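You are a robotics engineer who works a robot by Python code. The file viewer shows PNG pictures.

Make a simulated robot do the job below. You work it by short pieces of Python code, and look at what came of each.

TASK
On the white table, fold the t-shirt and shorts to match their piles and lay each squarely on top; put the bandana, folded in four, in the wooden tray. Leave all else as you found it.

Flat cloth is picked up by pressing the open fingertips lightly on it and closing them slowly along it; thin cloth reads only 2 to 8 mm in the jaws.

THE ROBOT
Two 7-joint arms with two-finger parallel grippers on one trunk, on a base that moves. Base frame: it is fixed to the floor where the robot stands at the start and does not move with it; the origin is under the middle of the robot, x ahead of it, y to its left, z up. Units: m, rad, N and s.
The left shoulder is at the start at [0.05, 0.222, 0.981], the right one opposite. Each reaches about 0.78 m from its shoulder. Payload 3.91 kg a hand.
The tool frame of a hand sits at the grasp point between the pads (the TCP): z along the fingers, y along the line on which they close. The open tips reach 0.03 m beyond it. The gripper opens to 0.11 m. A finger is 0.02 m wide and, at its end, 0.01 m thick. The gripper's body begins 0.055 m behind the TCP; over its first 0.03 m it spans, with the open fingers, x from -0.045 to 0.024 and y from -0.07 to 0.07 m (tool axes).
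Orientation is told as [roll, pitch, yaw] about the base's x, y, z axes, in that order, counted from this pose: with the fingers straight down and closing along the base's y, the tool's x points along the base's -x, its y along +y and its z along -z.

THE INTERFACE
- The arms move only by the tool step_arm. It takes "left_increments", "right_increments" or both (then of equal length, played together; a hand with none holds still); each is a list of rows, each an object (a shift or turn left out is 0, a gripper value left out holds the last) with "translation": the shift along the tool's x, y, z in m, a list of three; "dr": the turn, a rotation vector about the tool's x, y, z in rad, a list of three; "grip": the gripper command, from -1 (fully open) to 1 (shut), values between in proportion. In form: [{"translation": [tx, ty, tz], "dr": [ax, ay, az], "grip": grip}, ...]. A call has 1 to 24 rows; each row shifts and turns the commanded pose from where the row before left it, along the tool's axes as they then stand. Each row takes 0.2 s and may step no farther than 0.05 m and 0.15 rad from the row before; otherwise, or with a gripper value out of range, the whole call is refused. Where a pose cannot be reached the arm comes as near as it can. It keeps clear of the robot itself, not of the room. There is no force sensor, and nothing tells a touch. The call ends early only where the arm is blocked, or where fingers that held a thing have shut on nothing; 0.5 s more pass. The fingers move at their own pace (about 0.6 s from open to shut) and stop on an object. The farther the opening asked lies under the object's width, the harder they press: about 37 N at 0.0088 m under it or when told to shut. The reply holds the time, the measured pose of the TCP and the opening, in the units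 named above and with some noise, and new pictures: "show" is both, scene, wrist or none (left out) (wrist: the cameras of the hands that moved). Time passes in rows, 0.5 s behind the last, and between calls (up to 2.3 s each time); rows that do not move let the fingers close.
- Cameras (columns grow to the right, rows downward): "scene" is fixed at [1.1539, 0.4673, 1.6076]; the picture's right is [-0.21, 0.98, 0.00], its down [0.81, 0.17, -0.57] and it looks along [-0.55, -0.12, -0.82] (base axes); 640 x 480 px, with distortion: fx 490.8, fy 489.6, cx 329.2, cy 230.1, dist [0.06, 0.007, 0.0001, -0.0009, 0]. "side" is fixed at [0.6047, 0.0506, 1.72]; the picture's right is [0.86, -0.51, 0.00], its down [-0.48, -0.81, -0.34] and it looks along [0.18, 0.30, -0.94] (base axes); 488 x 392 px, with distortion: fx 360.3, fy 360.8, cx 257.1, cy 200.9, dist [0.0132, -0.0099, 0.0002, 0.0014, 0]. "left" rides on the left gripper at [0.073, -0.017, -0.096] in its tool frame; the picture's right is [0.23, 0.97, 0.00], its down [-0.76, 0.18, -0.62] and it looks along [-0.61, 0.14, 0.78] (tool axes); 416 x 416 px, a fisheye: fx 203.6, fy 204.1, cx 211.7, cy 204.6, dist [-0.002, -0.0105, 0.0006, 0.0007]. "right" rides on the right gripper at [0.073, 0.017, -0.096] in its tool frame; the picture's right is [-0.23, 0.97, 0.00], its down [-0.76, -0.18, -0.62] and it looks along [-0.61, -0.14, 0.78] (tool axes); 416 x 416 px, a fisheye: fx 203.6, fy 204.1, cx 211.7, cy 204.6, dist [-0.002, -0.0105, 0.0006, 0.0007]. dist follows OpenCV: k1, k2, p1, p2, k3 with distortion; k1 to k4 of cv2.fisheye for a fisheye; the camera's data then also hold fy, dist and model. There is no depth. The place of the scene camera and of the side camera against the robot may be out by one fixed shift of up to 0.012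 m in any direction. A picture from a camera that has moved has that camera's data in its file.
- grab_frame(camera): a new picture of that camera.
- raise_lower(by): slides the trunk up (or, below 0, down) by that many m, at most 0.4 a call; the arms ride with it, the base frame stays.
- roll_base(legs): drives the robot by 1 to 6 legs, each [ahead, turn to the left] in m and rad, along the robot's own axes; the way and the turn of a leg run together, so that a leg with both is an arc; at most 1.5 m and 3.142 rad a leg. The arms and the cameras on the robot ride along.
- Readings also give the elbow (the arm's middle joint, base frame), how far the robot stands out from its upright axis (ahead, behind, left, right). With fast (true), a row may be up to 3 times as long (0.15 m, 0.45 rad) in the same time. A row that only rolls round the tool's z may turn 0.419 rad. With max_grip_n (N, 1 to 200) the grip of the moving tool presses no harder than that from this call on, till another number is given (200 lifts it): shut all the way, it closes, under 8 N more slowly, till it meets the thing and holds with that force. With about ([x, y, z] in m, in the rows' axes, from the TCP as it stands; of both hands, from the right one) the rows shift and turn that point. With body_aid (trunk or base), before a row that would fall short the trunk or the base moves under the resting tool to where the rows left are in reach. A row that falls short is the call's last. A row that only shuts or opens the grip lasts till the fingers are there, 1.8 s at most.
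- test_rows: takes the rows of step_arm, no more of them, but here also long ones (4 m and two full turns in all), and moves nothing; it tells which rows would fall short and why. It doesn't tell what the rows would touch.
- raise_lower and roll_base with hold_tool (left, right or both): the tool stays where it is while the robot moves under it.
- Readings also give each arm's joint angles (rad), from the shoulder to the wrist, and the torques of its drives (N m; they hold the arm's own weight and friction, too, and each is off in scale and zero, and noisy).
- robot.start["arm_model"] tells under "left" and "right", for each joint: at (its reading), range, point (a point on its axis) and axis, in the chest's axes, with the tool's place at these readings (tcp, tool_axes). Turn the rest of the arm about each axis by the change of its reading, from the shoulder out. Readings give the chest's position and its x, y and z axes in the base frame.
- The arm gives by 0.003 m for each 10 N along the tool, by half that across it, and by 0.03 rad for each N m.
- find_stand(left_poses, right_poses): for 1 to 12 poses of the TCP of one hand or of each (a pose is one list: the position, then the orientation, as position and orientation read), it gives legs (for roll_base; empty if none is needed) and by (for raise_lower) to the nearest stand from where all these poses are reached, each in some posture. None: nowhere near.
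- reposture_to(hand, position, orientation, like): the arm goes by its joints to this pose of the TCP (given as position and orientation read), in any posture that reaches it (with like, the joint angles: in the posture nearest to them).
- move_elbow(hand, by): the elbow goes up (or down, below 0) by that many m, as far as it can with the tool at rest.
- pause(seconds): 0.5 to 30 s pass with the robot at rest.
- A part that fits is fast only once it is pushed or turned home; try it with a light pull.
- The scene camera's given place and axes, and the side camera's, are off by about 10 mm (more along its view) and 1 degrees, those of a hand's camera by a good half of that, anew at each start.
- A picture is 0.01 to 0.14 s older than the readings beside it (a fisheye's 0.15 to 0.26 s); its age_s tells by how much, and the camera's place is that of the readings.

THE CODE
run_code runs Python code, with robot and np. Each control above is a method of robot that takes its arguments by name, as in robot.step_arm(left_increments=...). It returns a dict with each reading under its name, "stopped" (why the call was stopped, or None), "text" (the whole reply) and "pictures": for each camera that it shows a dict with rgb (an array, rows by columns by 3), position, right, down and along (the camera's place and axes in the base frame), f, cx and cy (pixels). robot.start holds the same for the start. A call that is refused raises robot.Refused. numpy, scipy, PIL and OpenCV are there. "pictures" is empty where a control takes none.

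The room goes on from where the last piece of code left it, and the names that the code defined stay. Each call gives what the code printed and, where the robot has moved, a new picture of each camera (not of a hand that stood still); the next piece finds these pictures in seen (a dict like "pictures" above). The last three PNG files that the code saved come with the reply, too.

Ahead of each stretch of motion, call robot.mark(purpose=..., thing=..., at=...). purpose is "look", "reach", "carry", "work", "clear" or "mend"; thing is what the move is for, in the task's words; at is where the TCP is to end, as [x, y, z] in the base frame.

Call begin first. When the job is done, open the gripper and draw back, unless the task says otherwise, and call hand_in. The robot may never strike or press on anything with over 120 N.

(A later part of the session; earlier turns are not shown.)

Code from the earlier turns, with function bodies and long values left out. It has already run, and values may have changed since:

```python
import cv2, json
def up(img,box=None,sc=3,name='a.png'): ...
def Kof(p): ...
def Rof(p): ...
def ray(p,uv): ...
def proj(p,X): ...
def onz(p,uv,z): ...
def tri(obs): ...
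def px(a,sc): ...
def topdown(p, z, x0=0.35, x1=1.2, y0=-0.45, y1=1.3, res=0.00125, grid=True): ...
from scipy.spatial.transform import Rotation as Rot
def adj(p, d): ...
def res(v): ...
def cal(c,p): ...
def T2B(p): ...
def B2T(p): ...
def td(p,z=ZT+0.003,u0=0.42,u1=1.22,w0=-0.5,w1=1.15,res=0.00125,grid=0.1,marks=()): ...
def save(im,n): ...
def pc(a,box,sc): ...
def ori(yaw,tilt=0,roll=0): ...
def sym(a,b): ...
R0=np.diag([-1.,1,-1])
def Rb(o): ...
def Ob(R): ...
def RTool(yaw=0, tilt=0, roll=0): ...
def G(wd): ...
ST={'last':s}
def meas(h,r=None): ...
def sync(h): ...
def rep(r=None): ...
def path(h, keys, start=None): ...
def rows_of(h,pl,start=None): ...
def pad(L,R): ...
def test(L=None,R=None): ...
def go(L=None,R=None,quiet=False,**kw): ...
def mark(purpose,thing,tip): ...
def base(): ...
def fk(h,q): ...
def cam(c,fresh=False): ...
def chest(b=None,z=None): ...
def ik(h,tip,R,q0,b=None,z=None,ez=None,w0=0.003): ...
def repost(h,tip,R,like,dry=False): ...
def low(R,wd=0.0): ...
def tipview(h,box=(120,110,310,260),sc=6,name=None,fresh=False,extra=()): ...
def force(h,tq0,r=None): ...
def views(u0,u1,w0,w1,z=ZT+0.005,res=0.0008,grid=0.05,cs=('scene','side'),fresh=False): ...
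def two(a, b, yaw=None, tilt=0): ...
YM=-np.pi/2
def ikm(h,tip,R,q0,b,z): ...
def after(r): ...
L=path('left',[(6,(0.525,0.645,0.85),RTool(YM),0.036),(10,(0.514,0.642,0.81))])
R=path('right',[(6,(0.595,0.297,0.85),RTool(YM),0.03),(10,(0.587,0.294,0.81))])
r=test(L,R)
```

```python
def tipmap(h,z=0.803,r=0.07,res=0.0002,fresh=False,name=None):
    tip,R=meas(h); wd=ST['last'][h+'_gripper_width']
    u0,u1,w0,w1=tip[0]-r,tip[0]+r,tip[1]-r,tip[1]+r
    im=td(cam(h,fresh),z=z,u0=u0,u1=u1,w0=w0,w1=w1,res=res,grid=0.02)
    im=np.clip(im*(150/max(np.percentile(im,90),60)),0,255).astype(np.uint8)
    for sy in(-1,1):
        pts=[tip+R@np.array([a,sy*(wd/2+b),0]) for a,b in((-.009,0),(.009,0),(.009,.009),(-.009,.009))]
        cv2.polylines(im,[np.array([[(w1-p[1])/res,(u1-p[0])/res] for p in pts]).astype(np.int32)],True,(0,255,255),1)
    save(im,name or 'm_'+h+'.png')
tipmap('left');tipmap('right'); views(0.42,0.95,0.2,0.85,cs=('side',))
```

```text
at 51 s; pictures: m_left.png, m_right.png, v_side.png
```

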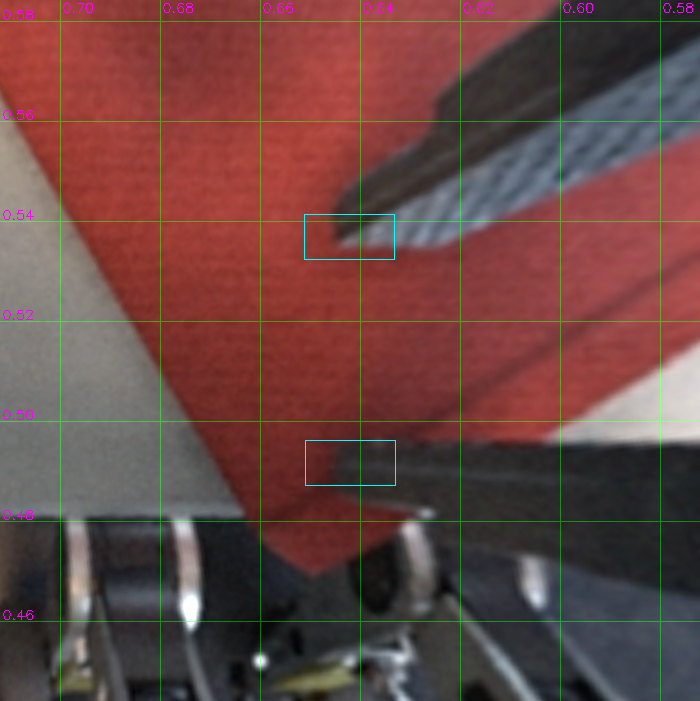

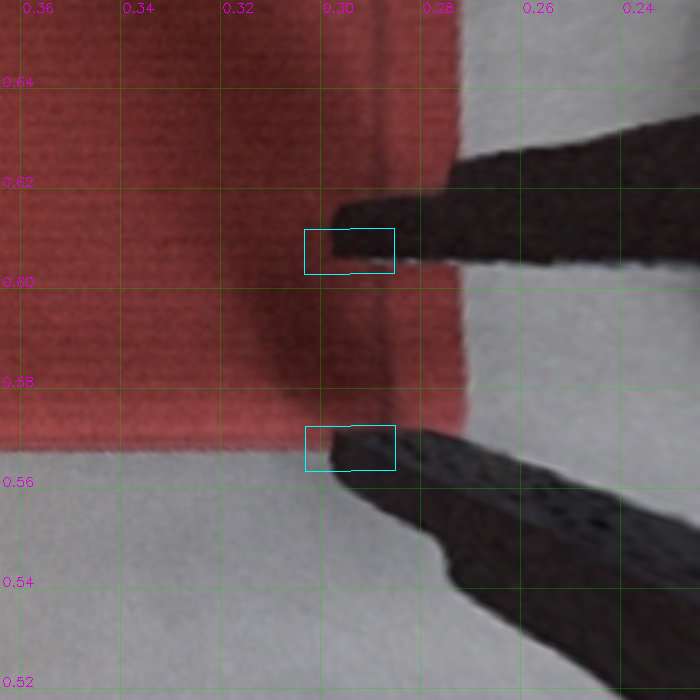

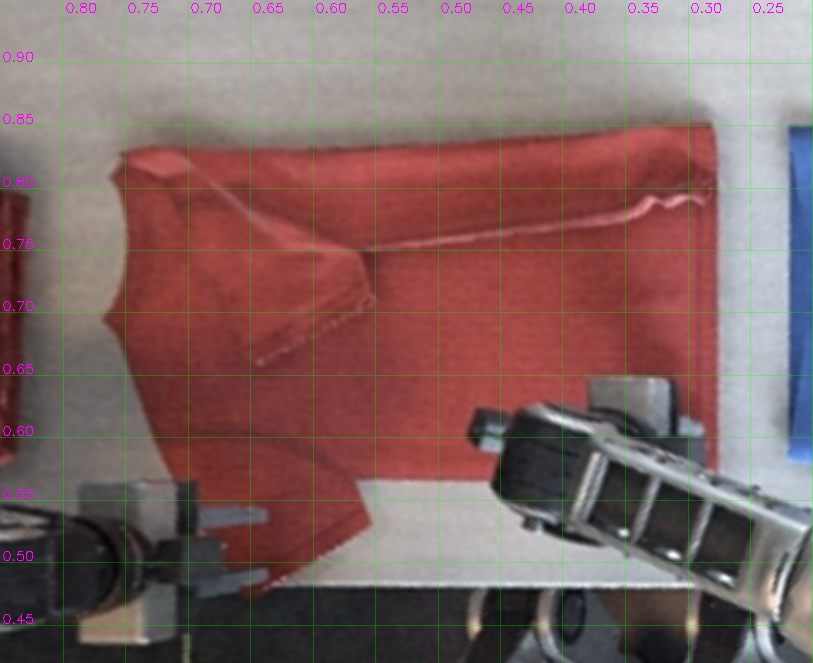

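```python
mark('work','t-shirt',(0.74,0.642,0.82))
L=path('left',[(2,(0.514,0.642,0.8002)),(3,None),(9,(0.528,0.642,0.8002),None,0.008),(10,(0.530,0.642,0.8002),None,0.0),(11,None)])
R=path('right',[(2,(0.589,0.296,0.8002)),(3,None),(9,(0.600,0.296,0.8002),None,0.008),(10,(0.602,0.296,0.8002),None,0.0),(11,None)])
r=go(L,R)
if min(r['left_gripper_width'],r['right_gripper_width'])>0.002:
    L=path('left',[(3,(0.55,0.642,0.84)),(8,(0.632,0.642,0.89),RTool(YM,0,-0.3)),(12,(0.69,0.642,0.862),RTool(YM,0,-0.5))])
    R=path('right',[(3,(0.609,0.296,0.82)),(8,(0.642,0.296,0.842),RTool(YM,0,-0.4)),(12,(0.668,0.296,0.835),RTool(YM,0,-0.7))])
    r=test(L,R)
    if 'every row' in r['text']: go(L,R)
    views(0.42,0.95,0.2,0.85,fresh=True)
```

```text
t 53.7 stopped None base [0.247 0.496] 0.005 chest z 1.0715
  left tip [0.5293 0.6421 0.8022] rpy [-0.002 -0.002 -1.571] err [-0.7  0.1  2. ] w 0.0034 q [1.307, 0.85, -1.511, 2.386, 1.354, -1.599, -0.049] elb [0.5  0.93 1.02]
  right tip [0.6023 0.2961 0.8025] rpy [ 0.003 -0.003 -1.571] err [0.3 0.1 2.3] w 0.0036 q [1.859, 0.913, -2.091, 2.162, -1.588, 1.236, -0.356] elb [0.49 0.05 1.12]
left max step 0.023 0.06 rows 12
right max step 0.011 0.08 rows 12
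every row is in reach
t 56.7 stopped None base [0.247 0.496] 0.005 chest z 1.0709
  left tip [0.6904 0.6422 0.8622] rpy [-0.496  0.004 -1.571] err [0.4 0.2 0.2] w 0.0032 q [1.574, 0.426, -1.634, 1.189, 1.943, -1.876, -0.77] elb [0.57 0.82 1.07]
  right tip [0.6689 0.2961 0.8352] rpy [-0.698  0.002 -1.566] err [0.9 0.1 0.2] w 0.0036 q [1.665, 0.459, -2.016, 1.107, -0.923, 1.845, -0.993] elb [0.57 0.16 1.09]
at 57 s; pictures: scene, right, left, side, v_scene.png, v_side.png
```

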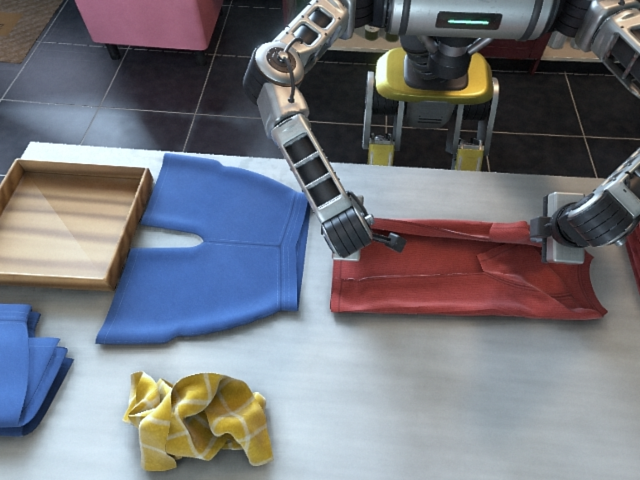

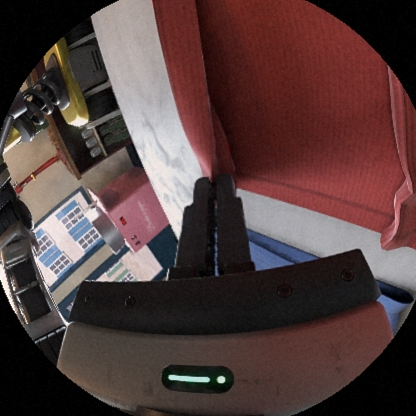

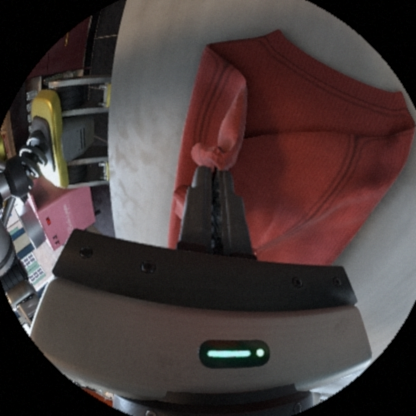

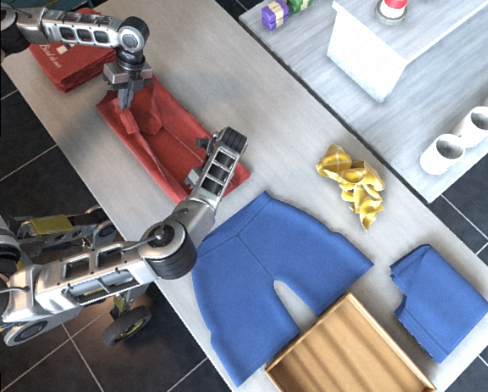

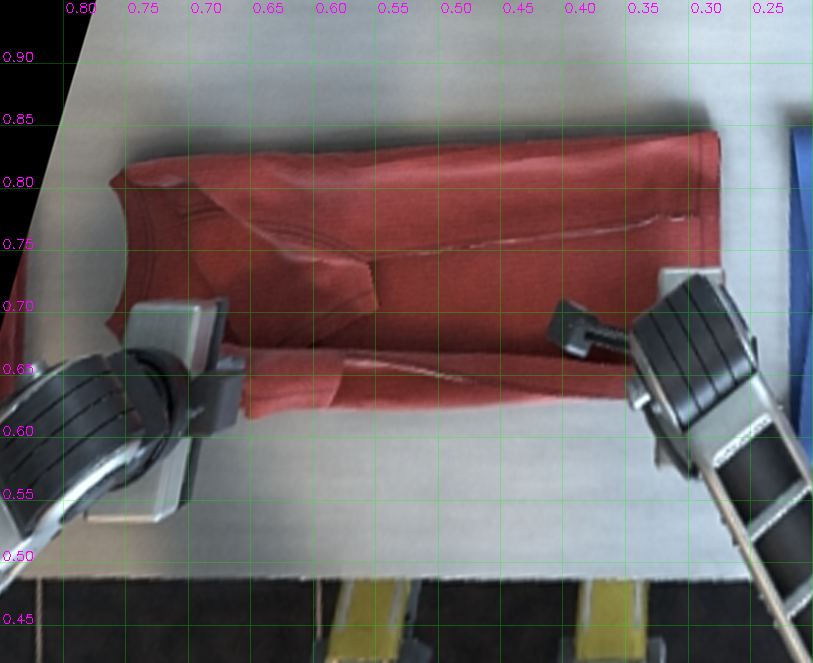

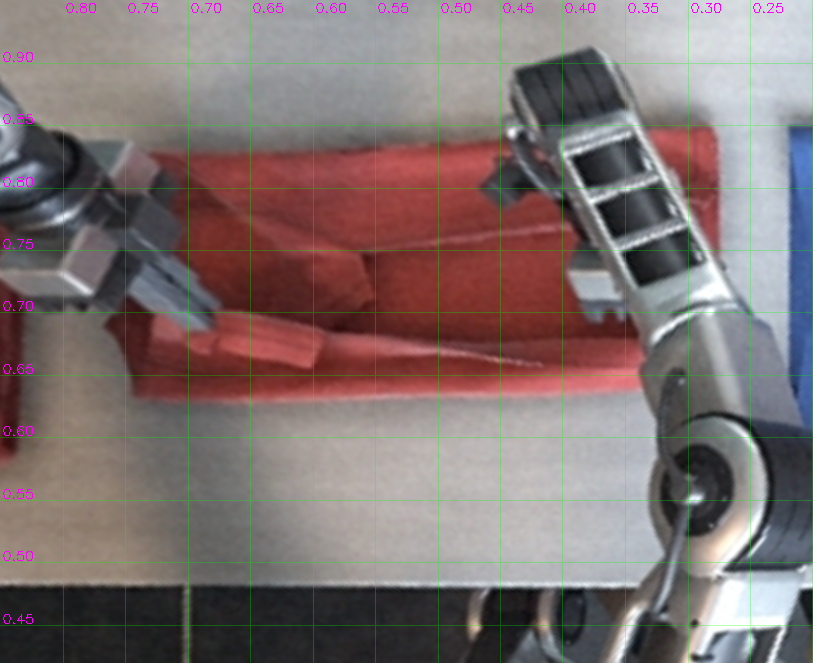

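```python
L=path('left',[(5,(0.738,0.642,0.824),RTool(YM,0,-0.5))])
R=path('right',[(5,(0.697,0.296,0.820),RTool(YM,0,-0.7))])
go(L,R,quiet=True)
views(0.42,0.95,0.2,0.85,fresh=True,cs=('side',)); import shutil; shutil.copy('v_side.png','a.png')
mark('clear','t-shirt',(0.80,0.642,0.87))
L=path('left',[(2,(0.738,0.642,0.828),None,0.02),(7,(0.79,0.642,0.826),RTool(YM,0,-0.2),0.022),(10,(0.81,0.642,0.87),RTool(YM,0,0),0.03)])
R=path('right',[(2,(0.695,0.296,0.825),None,0.018),(7,(0.745,0.296,0.821),RTool(YM,0,-0.3),0.02),(10,(0.76,0.296,0.86),RTool(YM,0,0),0.03)])
r=test(L,R)
if 'every row' in r['text']: go(L,R)
views(0.42,0.95,0.2,0.85,fresh=True)
```

```text
left max step 0.021 0.067 rows 10
right max step 0.018 0.1 rows 10
every row is in reach
t 64.7 stopped None base [0.247 0.496] 0.005 chest z 1.0708
  left tip [0.8105 0.6425 0.8692] rpy [-0.005  0.004 -1.571] err [ 0.5  0.5 -0.8] w 0.0302 q [1.648, 0.375, -1.651, 1.073, 1.658, -1.564, -0.881] elb [0.58 0.81 1.09]
  right tip [0.7609 0.2963 0.8588] rpy [-0.002  0.003 -1.573] err [ 0.9  0.3 -1.2] w 0.0295 q [1.871, 0.614, -2.014, 1.445, -1.286, 1.346, -0.82] elb [0.54 0.12 1.14]
at 65 s; pictures: scene, right, left, side, a.png, v_scene.png, v_side.png
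```

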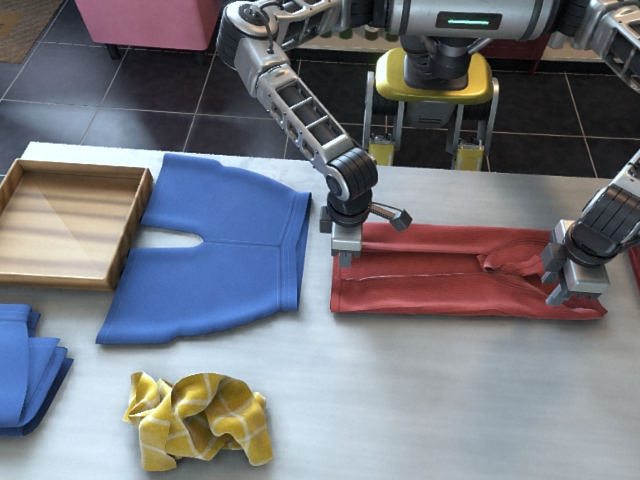

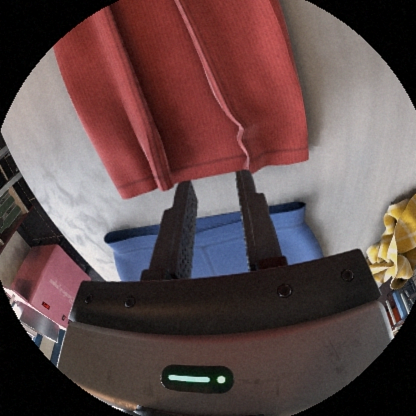

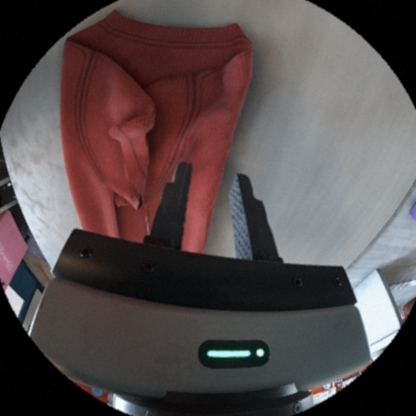

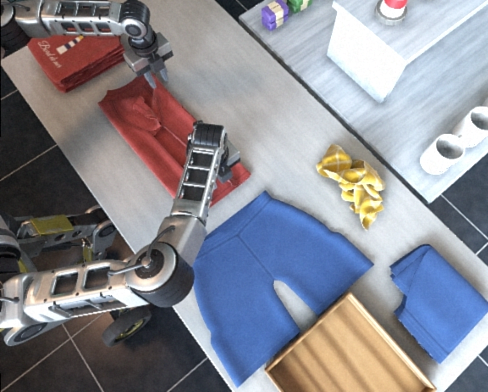

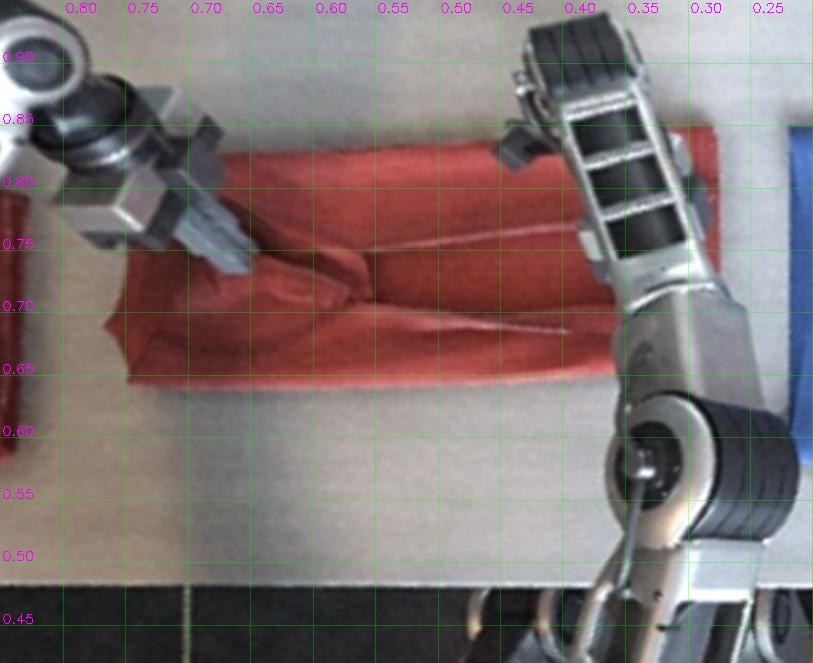

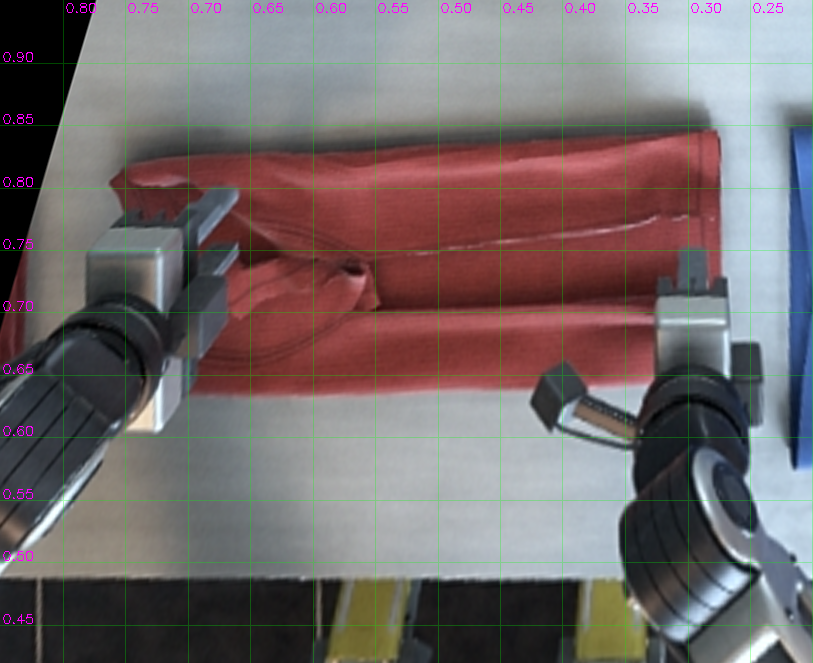

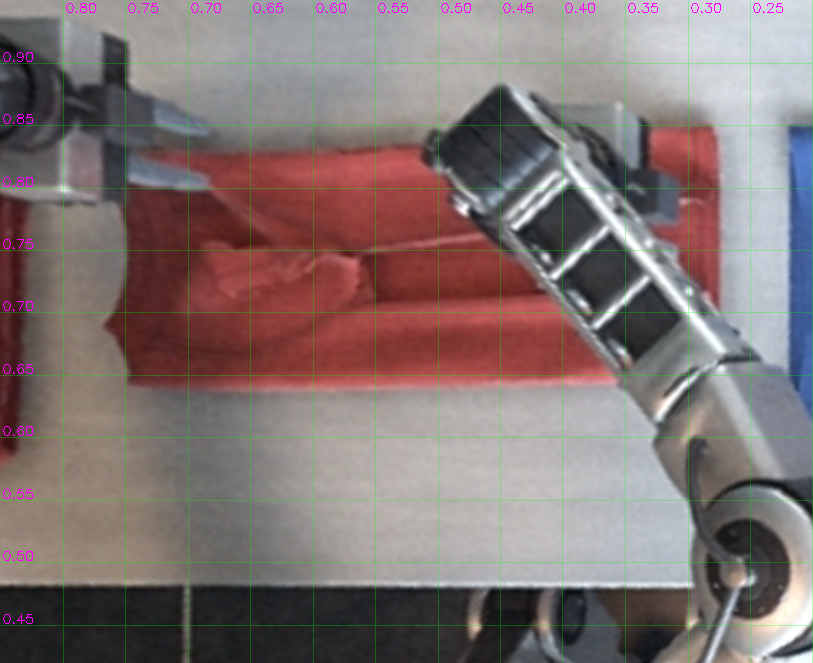

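```python
def bright(im,t=170): return np.clip(im*(t/max(np.percentile(im,85),50)),0,255).astype(np.uint8)
up(bright(seen['left']['rgb'][0:260,50:270]),sc=4.5,name='a.png')
save(bright(td(cam('left'),z=0.815,u0=0.6,u1=0.88,w0=0.5,w1=0.8,res=0.0004,grid=0.02)),'b.png')
save(bright(td(cam('right'),z=0.807,u0=0.6,u1=0.88,w0=0.22,w1=0.52,res=0.0004,grid=0.02)),'c.png')
```

```text
at 65 s; pictures: a.png, b.png, c.png
```

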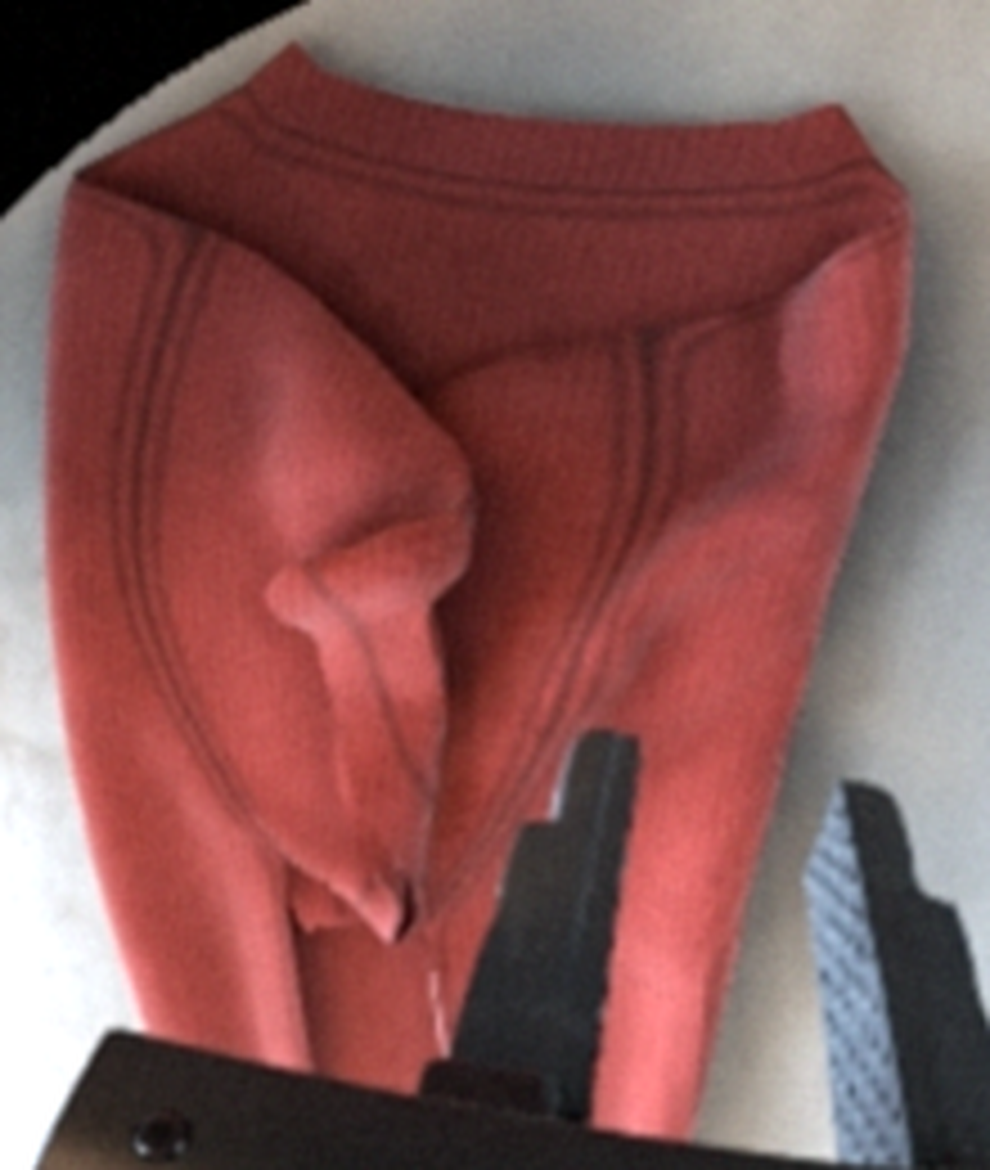

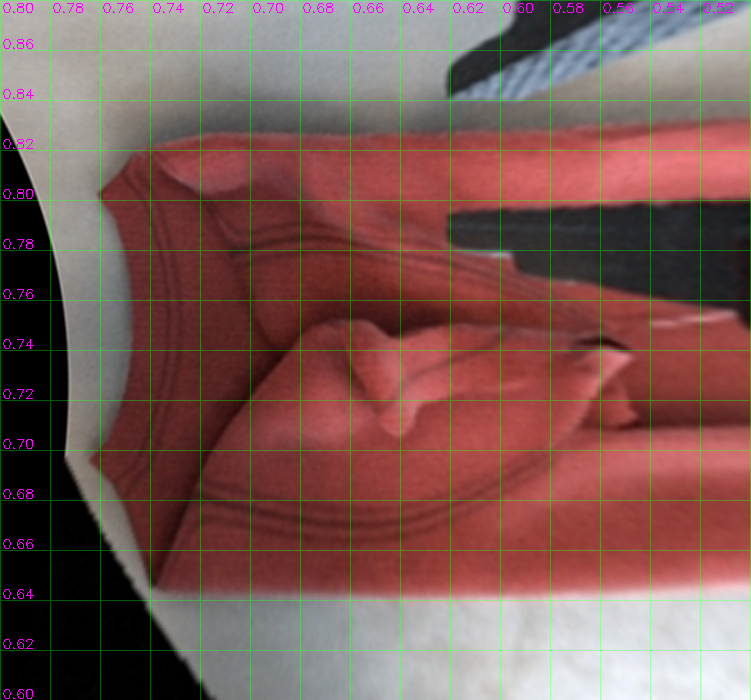

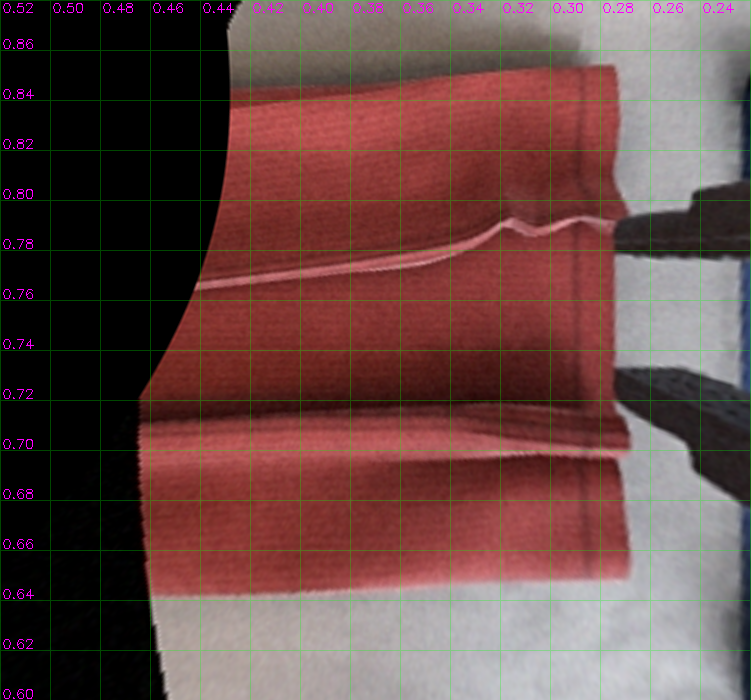

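```python
mark('work','t-shirt',(0.73,0.635,0.81))
pl,Rl,gl=two((0.670,0.635,0.806),(0.694,0.635,0.8115)); pr,Rr,gr=two((0.662,0.315,0.8035),(0.685,0.315,0.8075))
pl1,Rl1,gl1=two((0.670,0.635,0.805),(0.72,0.635,0.8125)); pr1,Rr1,gr1=two((0.662,0.315,0.803),(0.705,0.315,0.8075))
pl2,Rl2,gl2=two((0.670,0.635,0.805),(0.789,0.635,0.8125)); pr2,Rr2,gr2=two((0.662,0.315,0.803),(0.738,0.315,0.807))
L=path('left',[(5,pl+[0.005,0,0.045],Rl,gl),(8,pl)]); L+=path('left',[(1,None),(4,pl1,Rl1,gl1)],L[-1]); L+=path('left',[(7,pl2,Rl2,gl2)],L[-1]); L+=path('left',[(1,None),(4,pl2+[0,0,0.055])],L[-1])
R=path('right',[(5,pr+[0.005,0,0.04],Rr,gr),(8,pr)]); R+=path('right',[(1,None),(4,pr1,Rr1,gr1)],R[-1]); R+=path('right',[(7,pr2,Rr2,gr2)],R[-1]); R+=path('right',[(1,None),(4,pr2+[0,0,0.055])],R[-1])
r=test(L,R)
if 'every row' in r['text']: go(L,R)
views(0.42,0.95,0.2,0.85,fresh=True)
```

```text
left max step 0.039 0.045 rows 23
right max step 0.029 0.034 rows 23
every row is in reach
t 69.9 stopped None base [0.247 0.496] 0.005 chest z 1.0717
  left tip [0.7296 0.6353 0.8636] rpy [ 0.063 -0.002 -1.57 ] err [ 0.1  0.3 -0.2] w 0.1093 q [1.682, 0.599, -1.686, 1.632, 1.606, -1.478, -0.545] elb [0.55 0.87 1.1 ]
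  right tip [0.7008 0.3152 0.8589] rpy [ 0.051  0.002 -1.572] err [ 0.8  0.2 -1.1] w 0.0657 q [1.943, 0.717, -2.035, 1.798, -1.384, 1.279, -0.567] elb [0.52 0.09 1.15]
at 70 s; pictures: scene, right, left, side, v_scene.png, v_side.png
```

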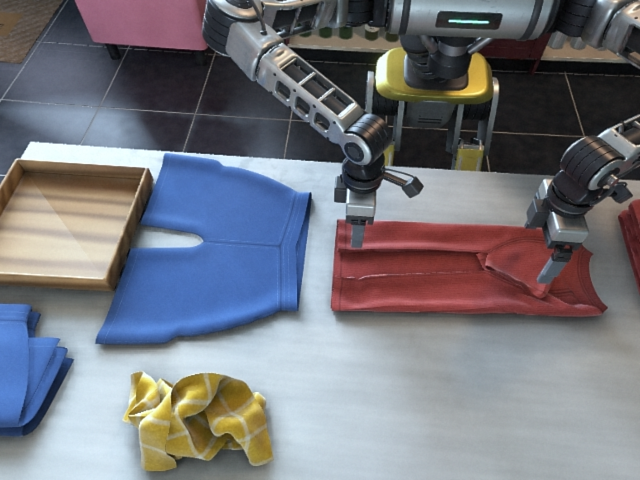

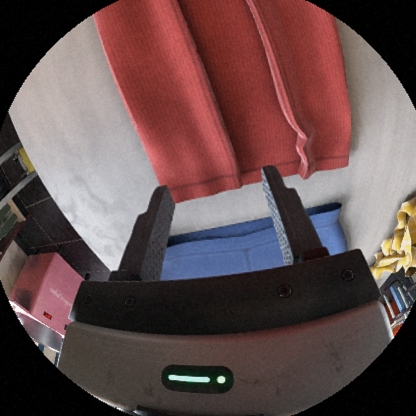

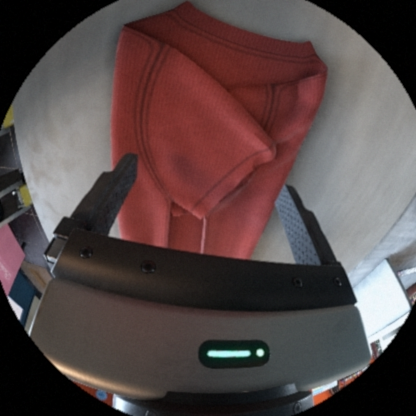

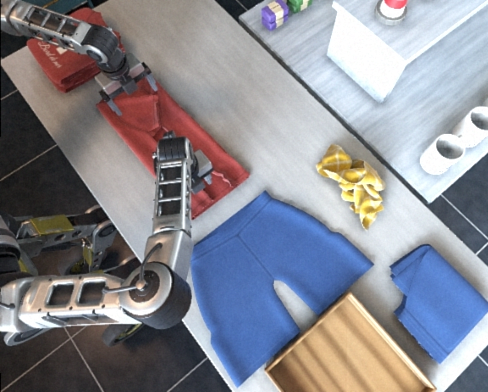

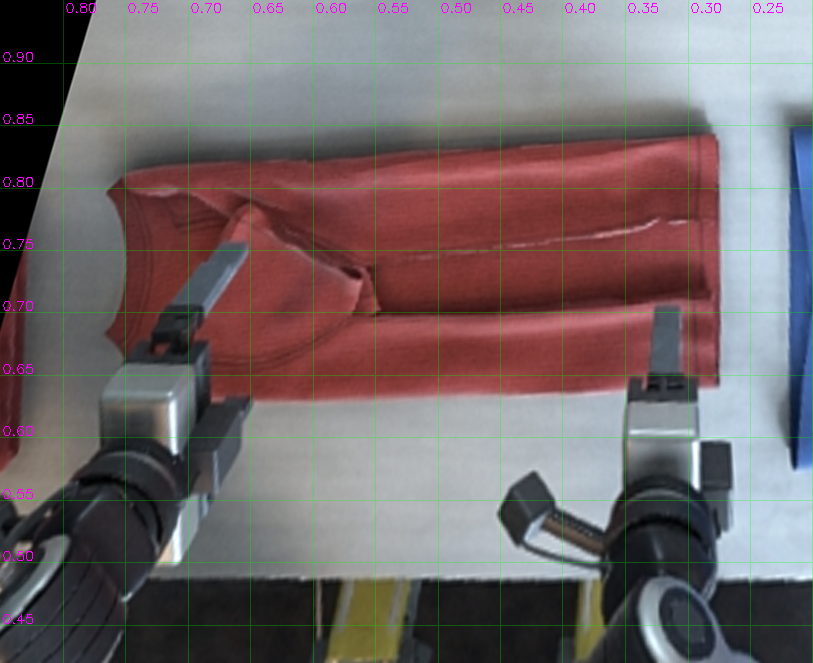

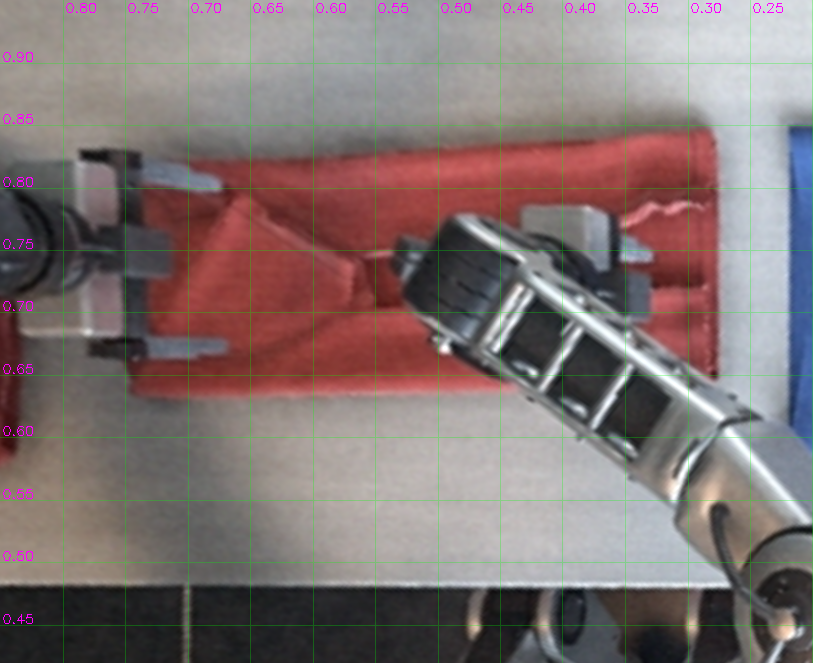

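```python
def RW(yaw,tilt=0,lean=0):
    # yaw first, then fingers tilted ahead (+u) by tilt and toward +w by lean
    return Rot.from_euler('x',lean).as_matrix()@Rot.from_euler('y',-tilt).as_matrix()@Rot.from_euler('z',yaw).as_matrix()@R0
b=(0.347,0.496,0.0)
ql=np.array(ST['last']['left_joint angles']); qr=np.array(ST['last']['right_joint angles'])
def segd(a0,a1,b0,b1):
    A=a0+np.linspace(0,1,20)[:,None]*(a1-a0);B=b0+np.linspace(0,1,20)[:,None]*(b1-b0)
    return np.linalg.norm(A[:,None]-B[None],axis=2).min()
def chain(h,q,b,z):
    c,Rc=chest(b,z); p,R,pts,_=fk(h,q); return [c+Rc@x for x in (pts[1],pts[3],pts[5],p)]
for (tl,Rl,tr_,Rr) in [((0.82,0.304,0.803),RW(-np.pi,0.22),(0.672,0.304,0.803),RW(0,0.35)),((0.812,0.516,0.98),RW(-np.pi,0.22,-0.2),(0.664,0.516,0.98),RW(0,0.35,-0.15)),((0.805,0.69,0.825),RW(-np.pi,0.1,-0.6),(0.657,0.69,0.825),RW(0,0.35,-0.4))]:
    ql,e1,el=ikm('left',tl,Rl,ql-np.r_[0,0,0,0,0,0,0.3],b,1.07); qr,e2,er=ikm('right',tr_,Rr,qr,b,1.07)
    A=chain('left',ql,b,1.07);B=chain('right',qr,b,1.07)
    print(ql.round(2),round(e1,4),qr.round(2),round(e2,4),'gap',round(min(segd(A[i],A[i+1],B[j],B[j+1]) for i in range(3) for j in range(3)),3))
```

```text
[ 1.43 -0.38 -1.57  0.89  1.22 -1.44 -1.85] 0.0141 [ 1.96  0.92 -2.29  2.49 -2.12  1.16 -1.46] 0.0124 gap 0.135
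[ 1.61  0.39 -1.22  1.69  1.49 -1.68 -1.84] 0.0 [ 2.22  0.08 -1.66  1.99 -1.28  1.53 -1.32] 0.0 gap 0.148
[ 1.08  1.07 -1.16  1.77  1.78 -1.16 -2.55] 0.0 [ 1.33 -0.38 -1.57  1.48 -2.08  1.97 -1.45] 0.075 gap 0.158
at 70 s; pictures: none, as the robot has not moved
```

```python
mark('reach','t-shirt',(0.818,0.304,0.803))
r=robot.roll_base(legs=[[0.05,-0.27]]); after(r)
RLh=RW(-np.pi,0.15); RRh=RW(0,0.25)
L=path('left',[(8,(0.82,0.33,0.86),RW(-2.75,0.1),0.05),(11,(0.818,0.306,0.84),RLh,0.04),(14,(0.817,0.305,0.818))])
R=path('right',[(8,(0.665,0.27,0.86),RW(-0.35,0.2),0.045),(11,(0.675,0.303,0.84),RRh,0.04),(14,(0.676,0.305,0.819))])
r=test(L,R)
if 'every row' in r['text']:
    go(L,R); tipmap('left',z=0.806,fresh=True); tipmap('right',z=0.806,fresh=True)
```

```text
t 71.4 stopped None base [0.295 0.492] -0.26 chest z 1.0717
  left tip [0.7997 0.497  0.8636] rpy [ 0.063 -0.002 -1.837] err [0. 0. 0.] w 0.1093 q [1.682, 0.599, -1.686, 1.632, 1.606, -1.48, -0.546] elb [0.69 0.77 1.1 ]
  right tip [0.6872 0.1952 0.859 ] rpy [ 0.051  0.002 -1.838] err [0. 0. 0.] w 0.0657 q [1.943, 0.719, -2.035, 1.799, -1.384, 1.279, -0.567] elb [0.45 0.03 1.15]
left max step 0.03 0.132 rows 14
right max step 0.016 0.187 rows 14
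every row is in reach
Traceback (most recent call last):
  File "code39", line 9, in <module>
    go(L,R); tipmap('left',z=0.806,fresh=True); tipmap('right',z=0.806,fresh=True)
    ~~^^^^^
  File "code9", line 59, in go
    r=robot.step_arm(**k); ST['last']=r
Refused: row 1 steps farther than a row can; nothing moved
at 71 s; pictures: scene, right, left, side
```

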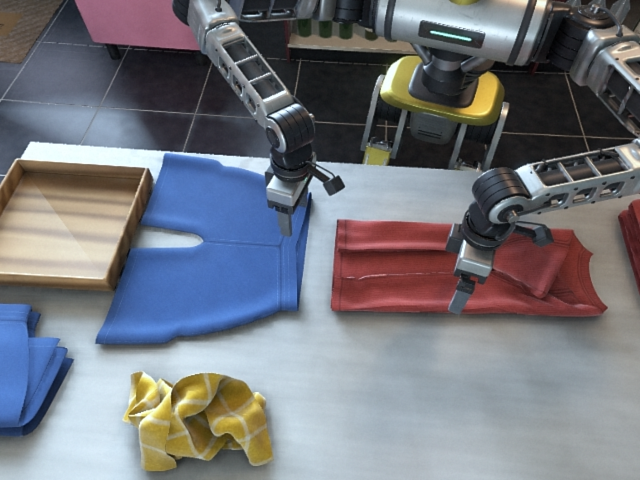

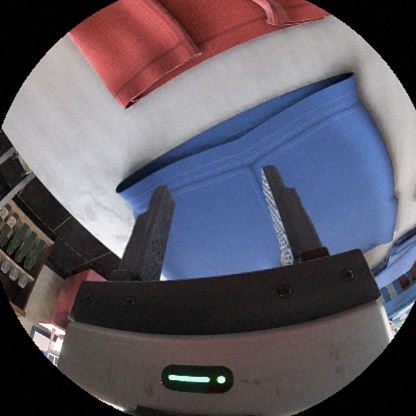

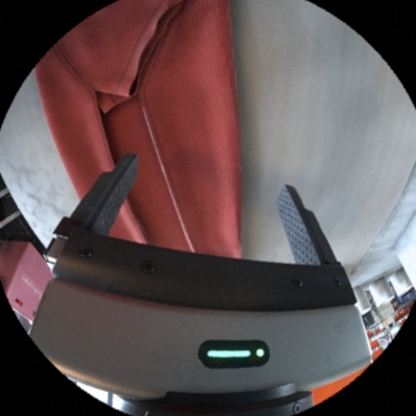

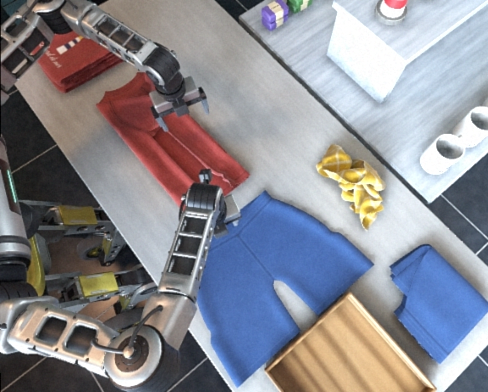

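```python
def ok(L=None,R=None):
    for h,pl in(('left',L),('right',R)):
        if pl:
            rw=rows_of(h,pl)
            if max(np.linalg.norm(x['translation']) for x in rw)>0.0499 or max(np.linalg.norm(x['dr']) for x in rw)>0.1499:
                print('too fast',h,[(round(float(np.linalg.norm(x['translation'])),3),round(float(np.linalg.norm(x['dr'])),3)) for x in rw]); return False
    return 'every row' in test(L,R)['text']
L=path('left',[(10,(0.82,0.335,0.86),RW(-3.0,0.13),0.045),(13,(0.818,0.307,0.84),RLh,0.04),(16,(0.817,0.305,0.818))])
R=path('right',[(10,(0.665,0.27,0.86),RW(-0.42,0.2),0.045),(13,(0.675,0.303,0.84),RRh,0.04),(16,(0.676,0.305,0.819))])
if ok(L,R):
    go(L,R); tipmap('left',z=0.806,fresh=True); tipmap('right',z=0.806,fresh=True)
```

```text
left max step 0.021 0.117 rows 16
right max step 0.016 0.142 rows 16
every row is in reach
t 75.7 stopped None base [0.295 0.492] -0.26 chest z 1.0724
  left tip [0.8165 0.3047 0.8181] rpy [ 3.000e-03  1.480e-01 -3.137e+00] err [-0.5 -0.3  0.1] w 0.0413 q [1.559, -0.089, -1.705, 0.899, 1.503, -1.41, -1.873] elb [0.67 0.57 1.07]
  right tip [0.675  0.3052 0.8197] rpy [-0.003 -0.25  -0.002] err [-1.   0.2  0.7] w 0.0417 q [1.85, 0.527, -2.019, 2.044, -1.745, 1.115, -1.85] elb [0.5  0.07 1.14]
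at 76 s; pictures: scene, right, left, side, m_left.png, m_right.png
```

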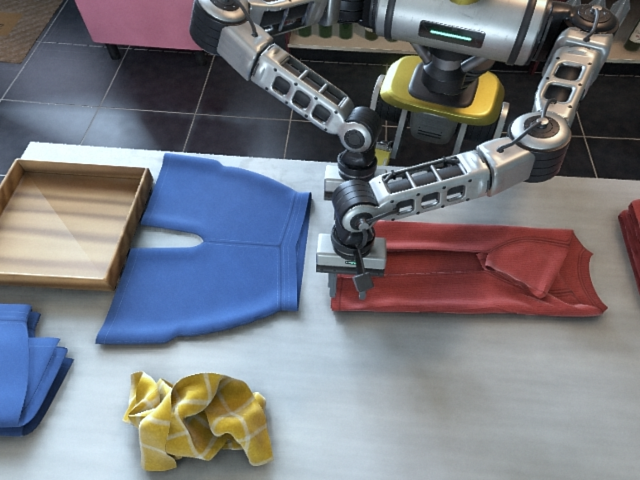

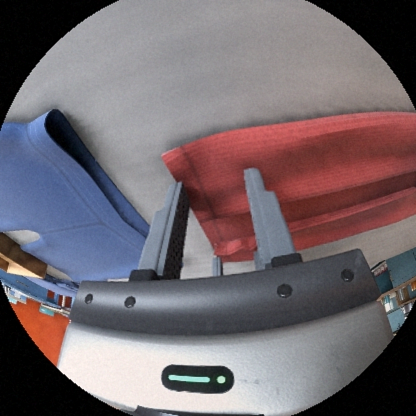

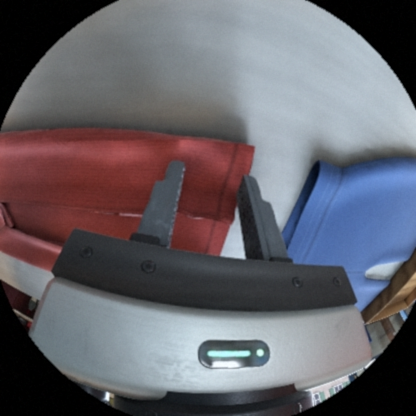

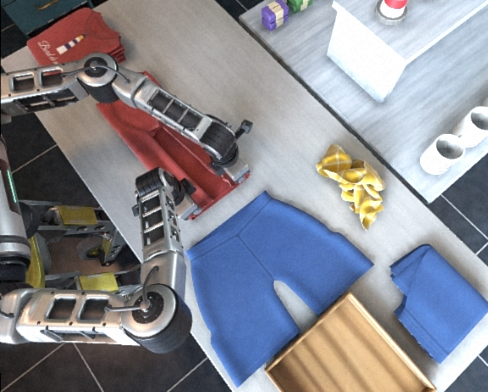

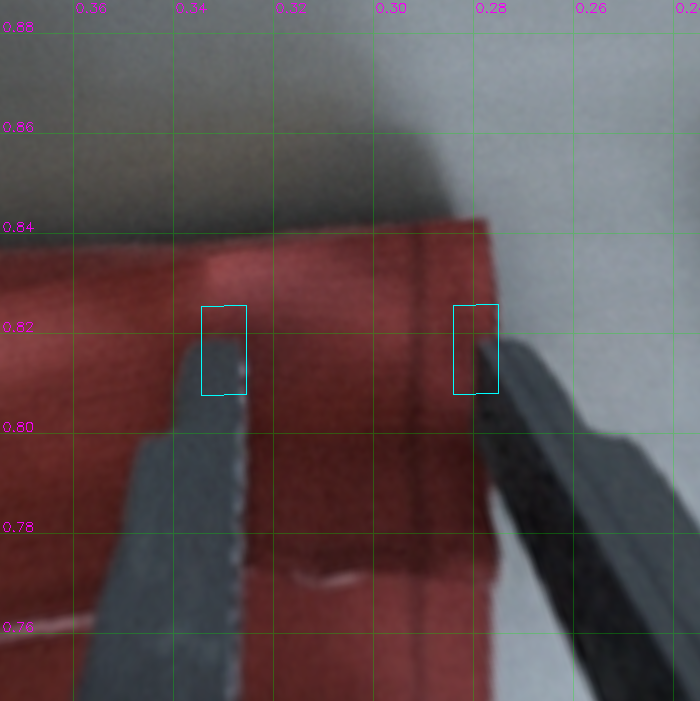

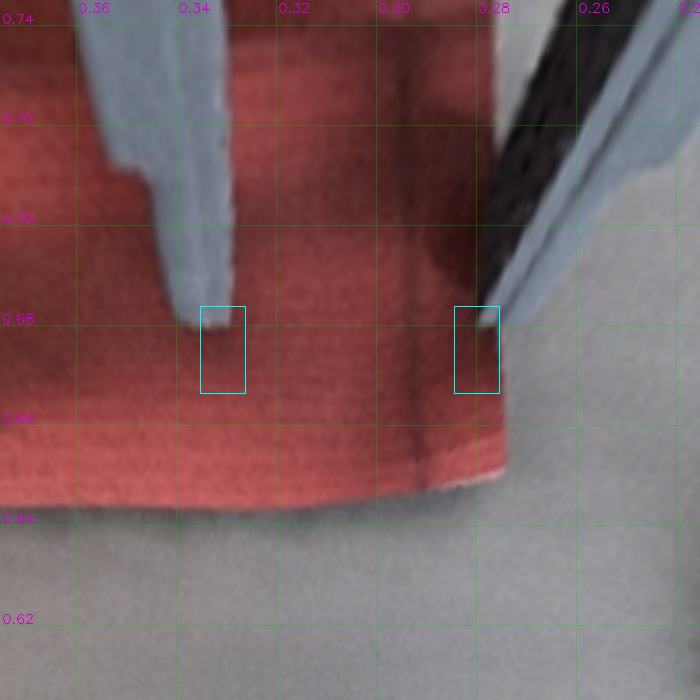

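```python
mark('work','t-shirt',(0.805,0.69,0.825))
zl=0.8025+low(RLh); zr=0.8025+low(RRh)
L=path('left',[(3,(0.818,0.306,zl)),(4,None),(11,(0.818,0.320,zl),None,0.012),(12,(0.818,0.322,zl),None,0.0),(13,None)])
R=path('right',[(3,(0.676,0.306,zr)),(4,None),(11,(0.676,0.320,zr),None,0.012),(12,(0.676,0.322,zr),None,0.0),(13,None)])
r=go(L,R)
if min(r['left_gripper_width'],r['right_gripper_width'])>0.005:
    L=path('left',[(4,(0.817,0.355,0.86)),(9,(0.813,0.44,0.935),RW(-np.pi,0.15,-0.1)),(13,(0.811,0.505,0.975),RW(-np.pi,0.15,-0.15))])
    R=path('right',[(4,(0.675,0.355,0.86)),(9,(0.671,0.44,0.935),RW(0,0.25,-0.1)),(13,(0.669,0.505,0.975),RW(0,0.25,-0.15))])
    if ok(L,R): go(L,R)
```

```text
t 79.0 stopped None base [0.295 0.492] -0.26 chest z 1.0724
  left tip [0.8169 0.3213 0.8056] rpy [2.000e-03 1.550e-01 3.137e+00] err [-1.1 -0.7  1.6] w 0.0048 q [1.539, -0.021, -1.712, 0.993, 1.473, -1.391, -1.848] elb [0.68 0.59 1.06]
  right tip [0.6754 0.3215 0.8073] rpy [-0.003 -0.251 -0.001] err [-0.6 -0.5  2.4] w 0.0045 q [1.812, 0.471, -2.018, 2.025, -1.782, 1.112, -1.798] elb [0.51 0.08 1.13]
at 79 s; pictures: scene, right, left, side
```

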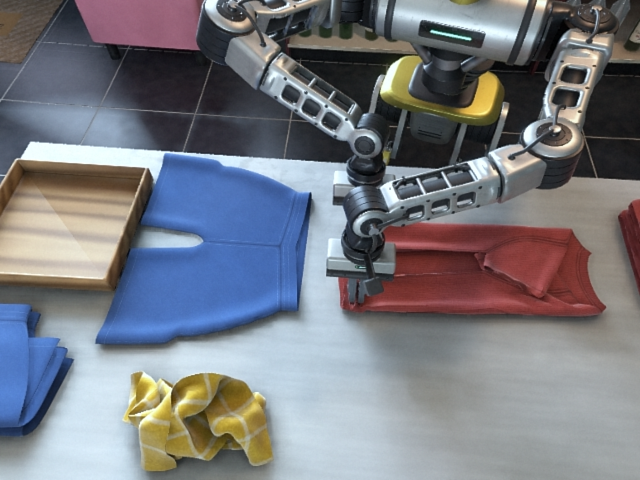

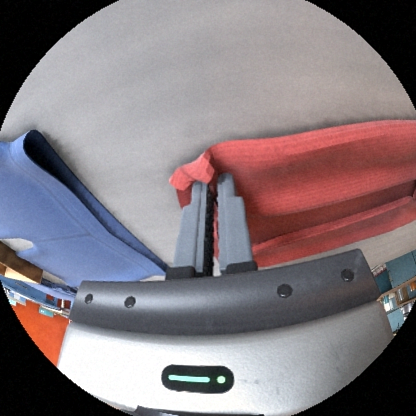

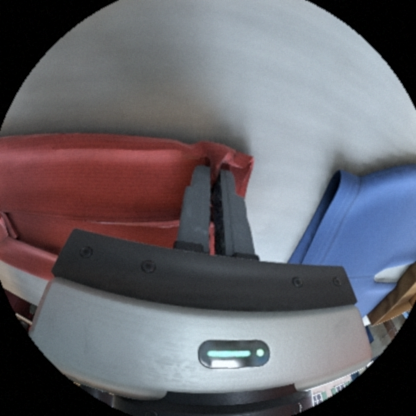

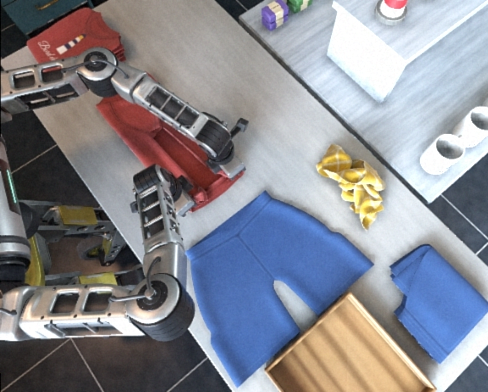

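```python
L=path('left',[(4,(0.817,0.355,0.86)),(9,(0.813,0.44,0.935),RW(-np.pi,0.15,-0.1)),(13,(0.811,0.505,0.975),RW(-np.pi,0.15,-0.15))])
R=path('right',[(4,(0.675,0.355,0.86)),(9,(0.671,0.44,0.935),RW(0,0.25,-0.1)),(13,(0.669,0.505,0.975),RW(0,0.25,-0.15))])
if ok(L,R): go(L,R)
views(0.5,1.0,0.2,0.9,fresh=True)
```

```text
left max step 0.025 0.02 rows 13
right max step 0.025 0.02 rows 13
every row is in reach
t 82.0 stopped None base [0.295 0.492] -0.26 chest z 1.0713
  left tip [0.8104 0.5054 0.9753] rpy [ 0.147  0.15  -3.119] err [-0.6  0.4  0.3] w 0.0048 q [1.827, 0.693, -1.529, 1.665, 1.689, -1.571, -1.881] elb [0.67 0.8  1.13]
  right tip [0.6682 0.5051 0.9758] rpy [-0.157 -0.248  0.039] err [-0.8  0.1  0.8] w 0.0043 q [2.119, -0.152, -1.667, 1.564, -1.297, 1.518, -1.749] elb [0.54 0.26 1.22]
at 82 s; pictures: scene, right, left, side, v_scene.png, v_side.png
```

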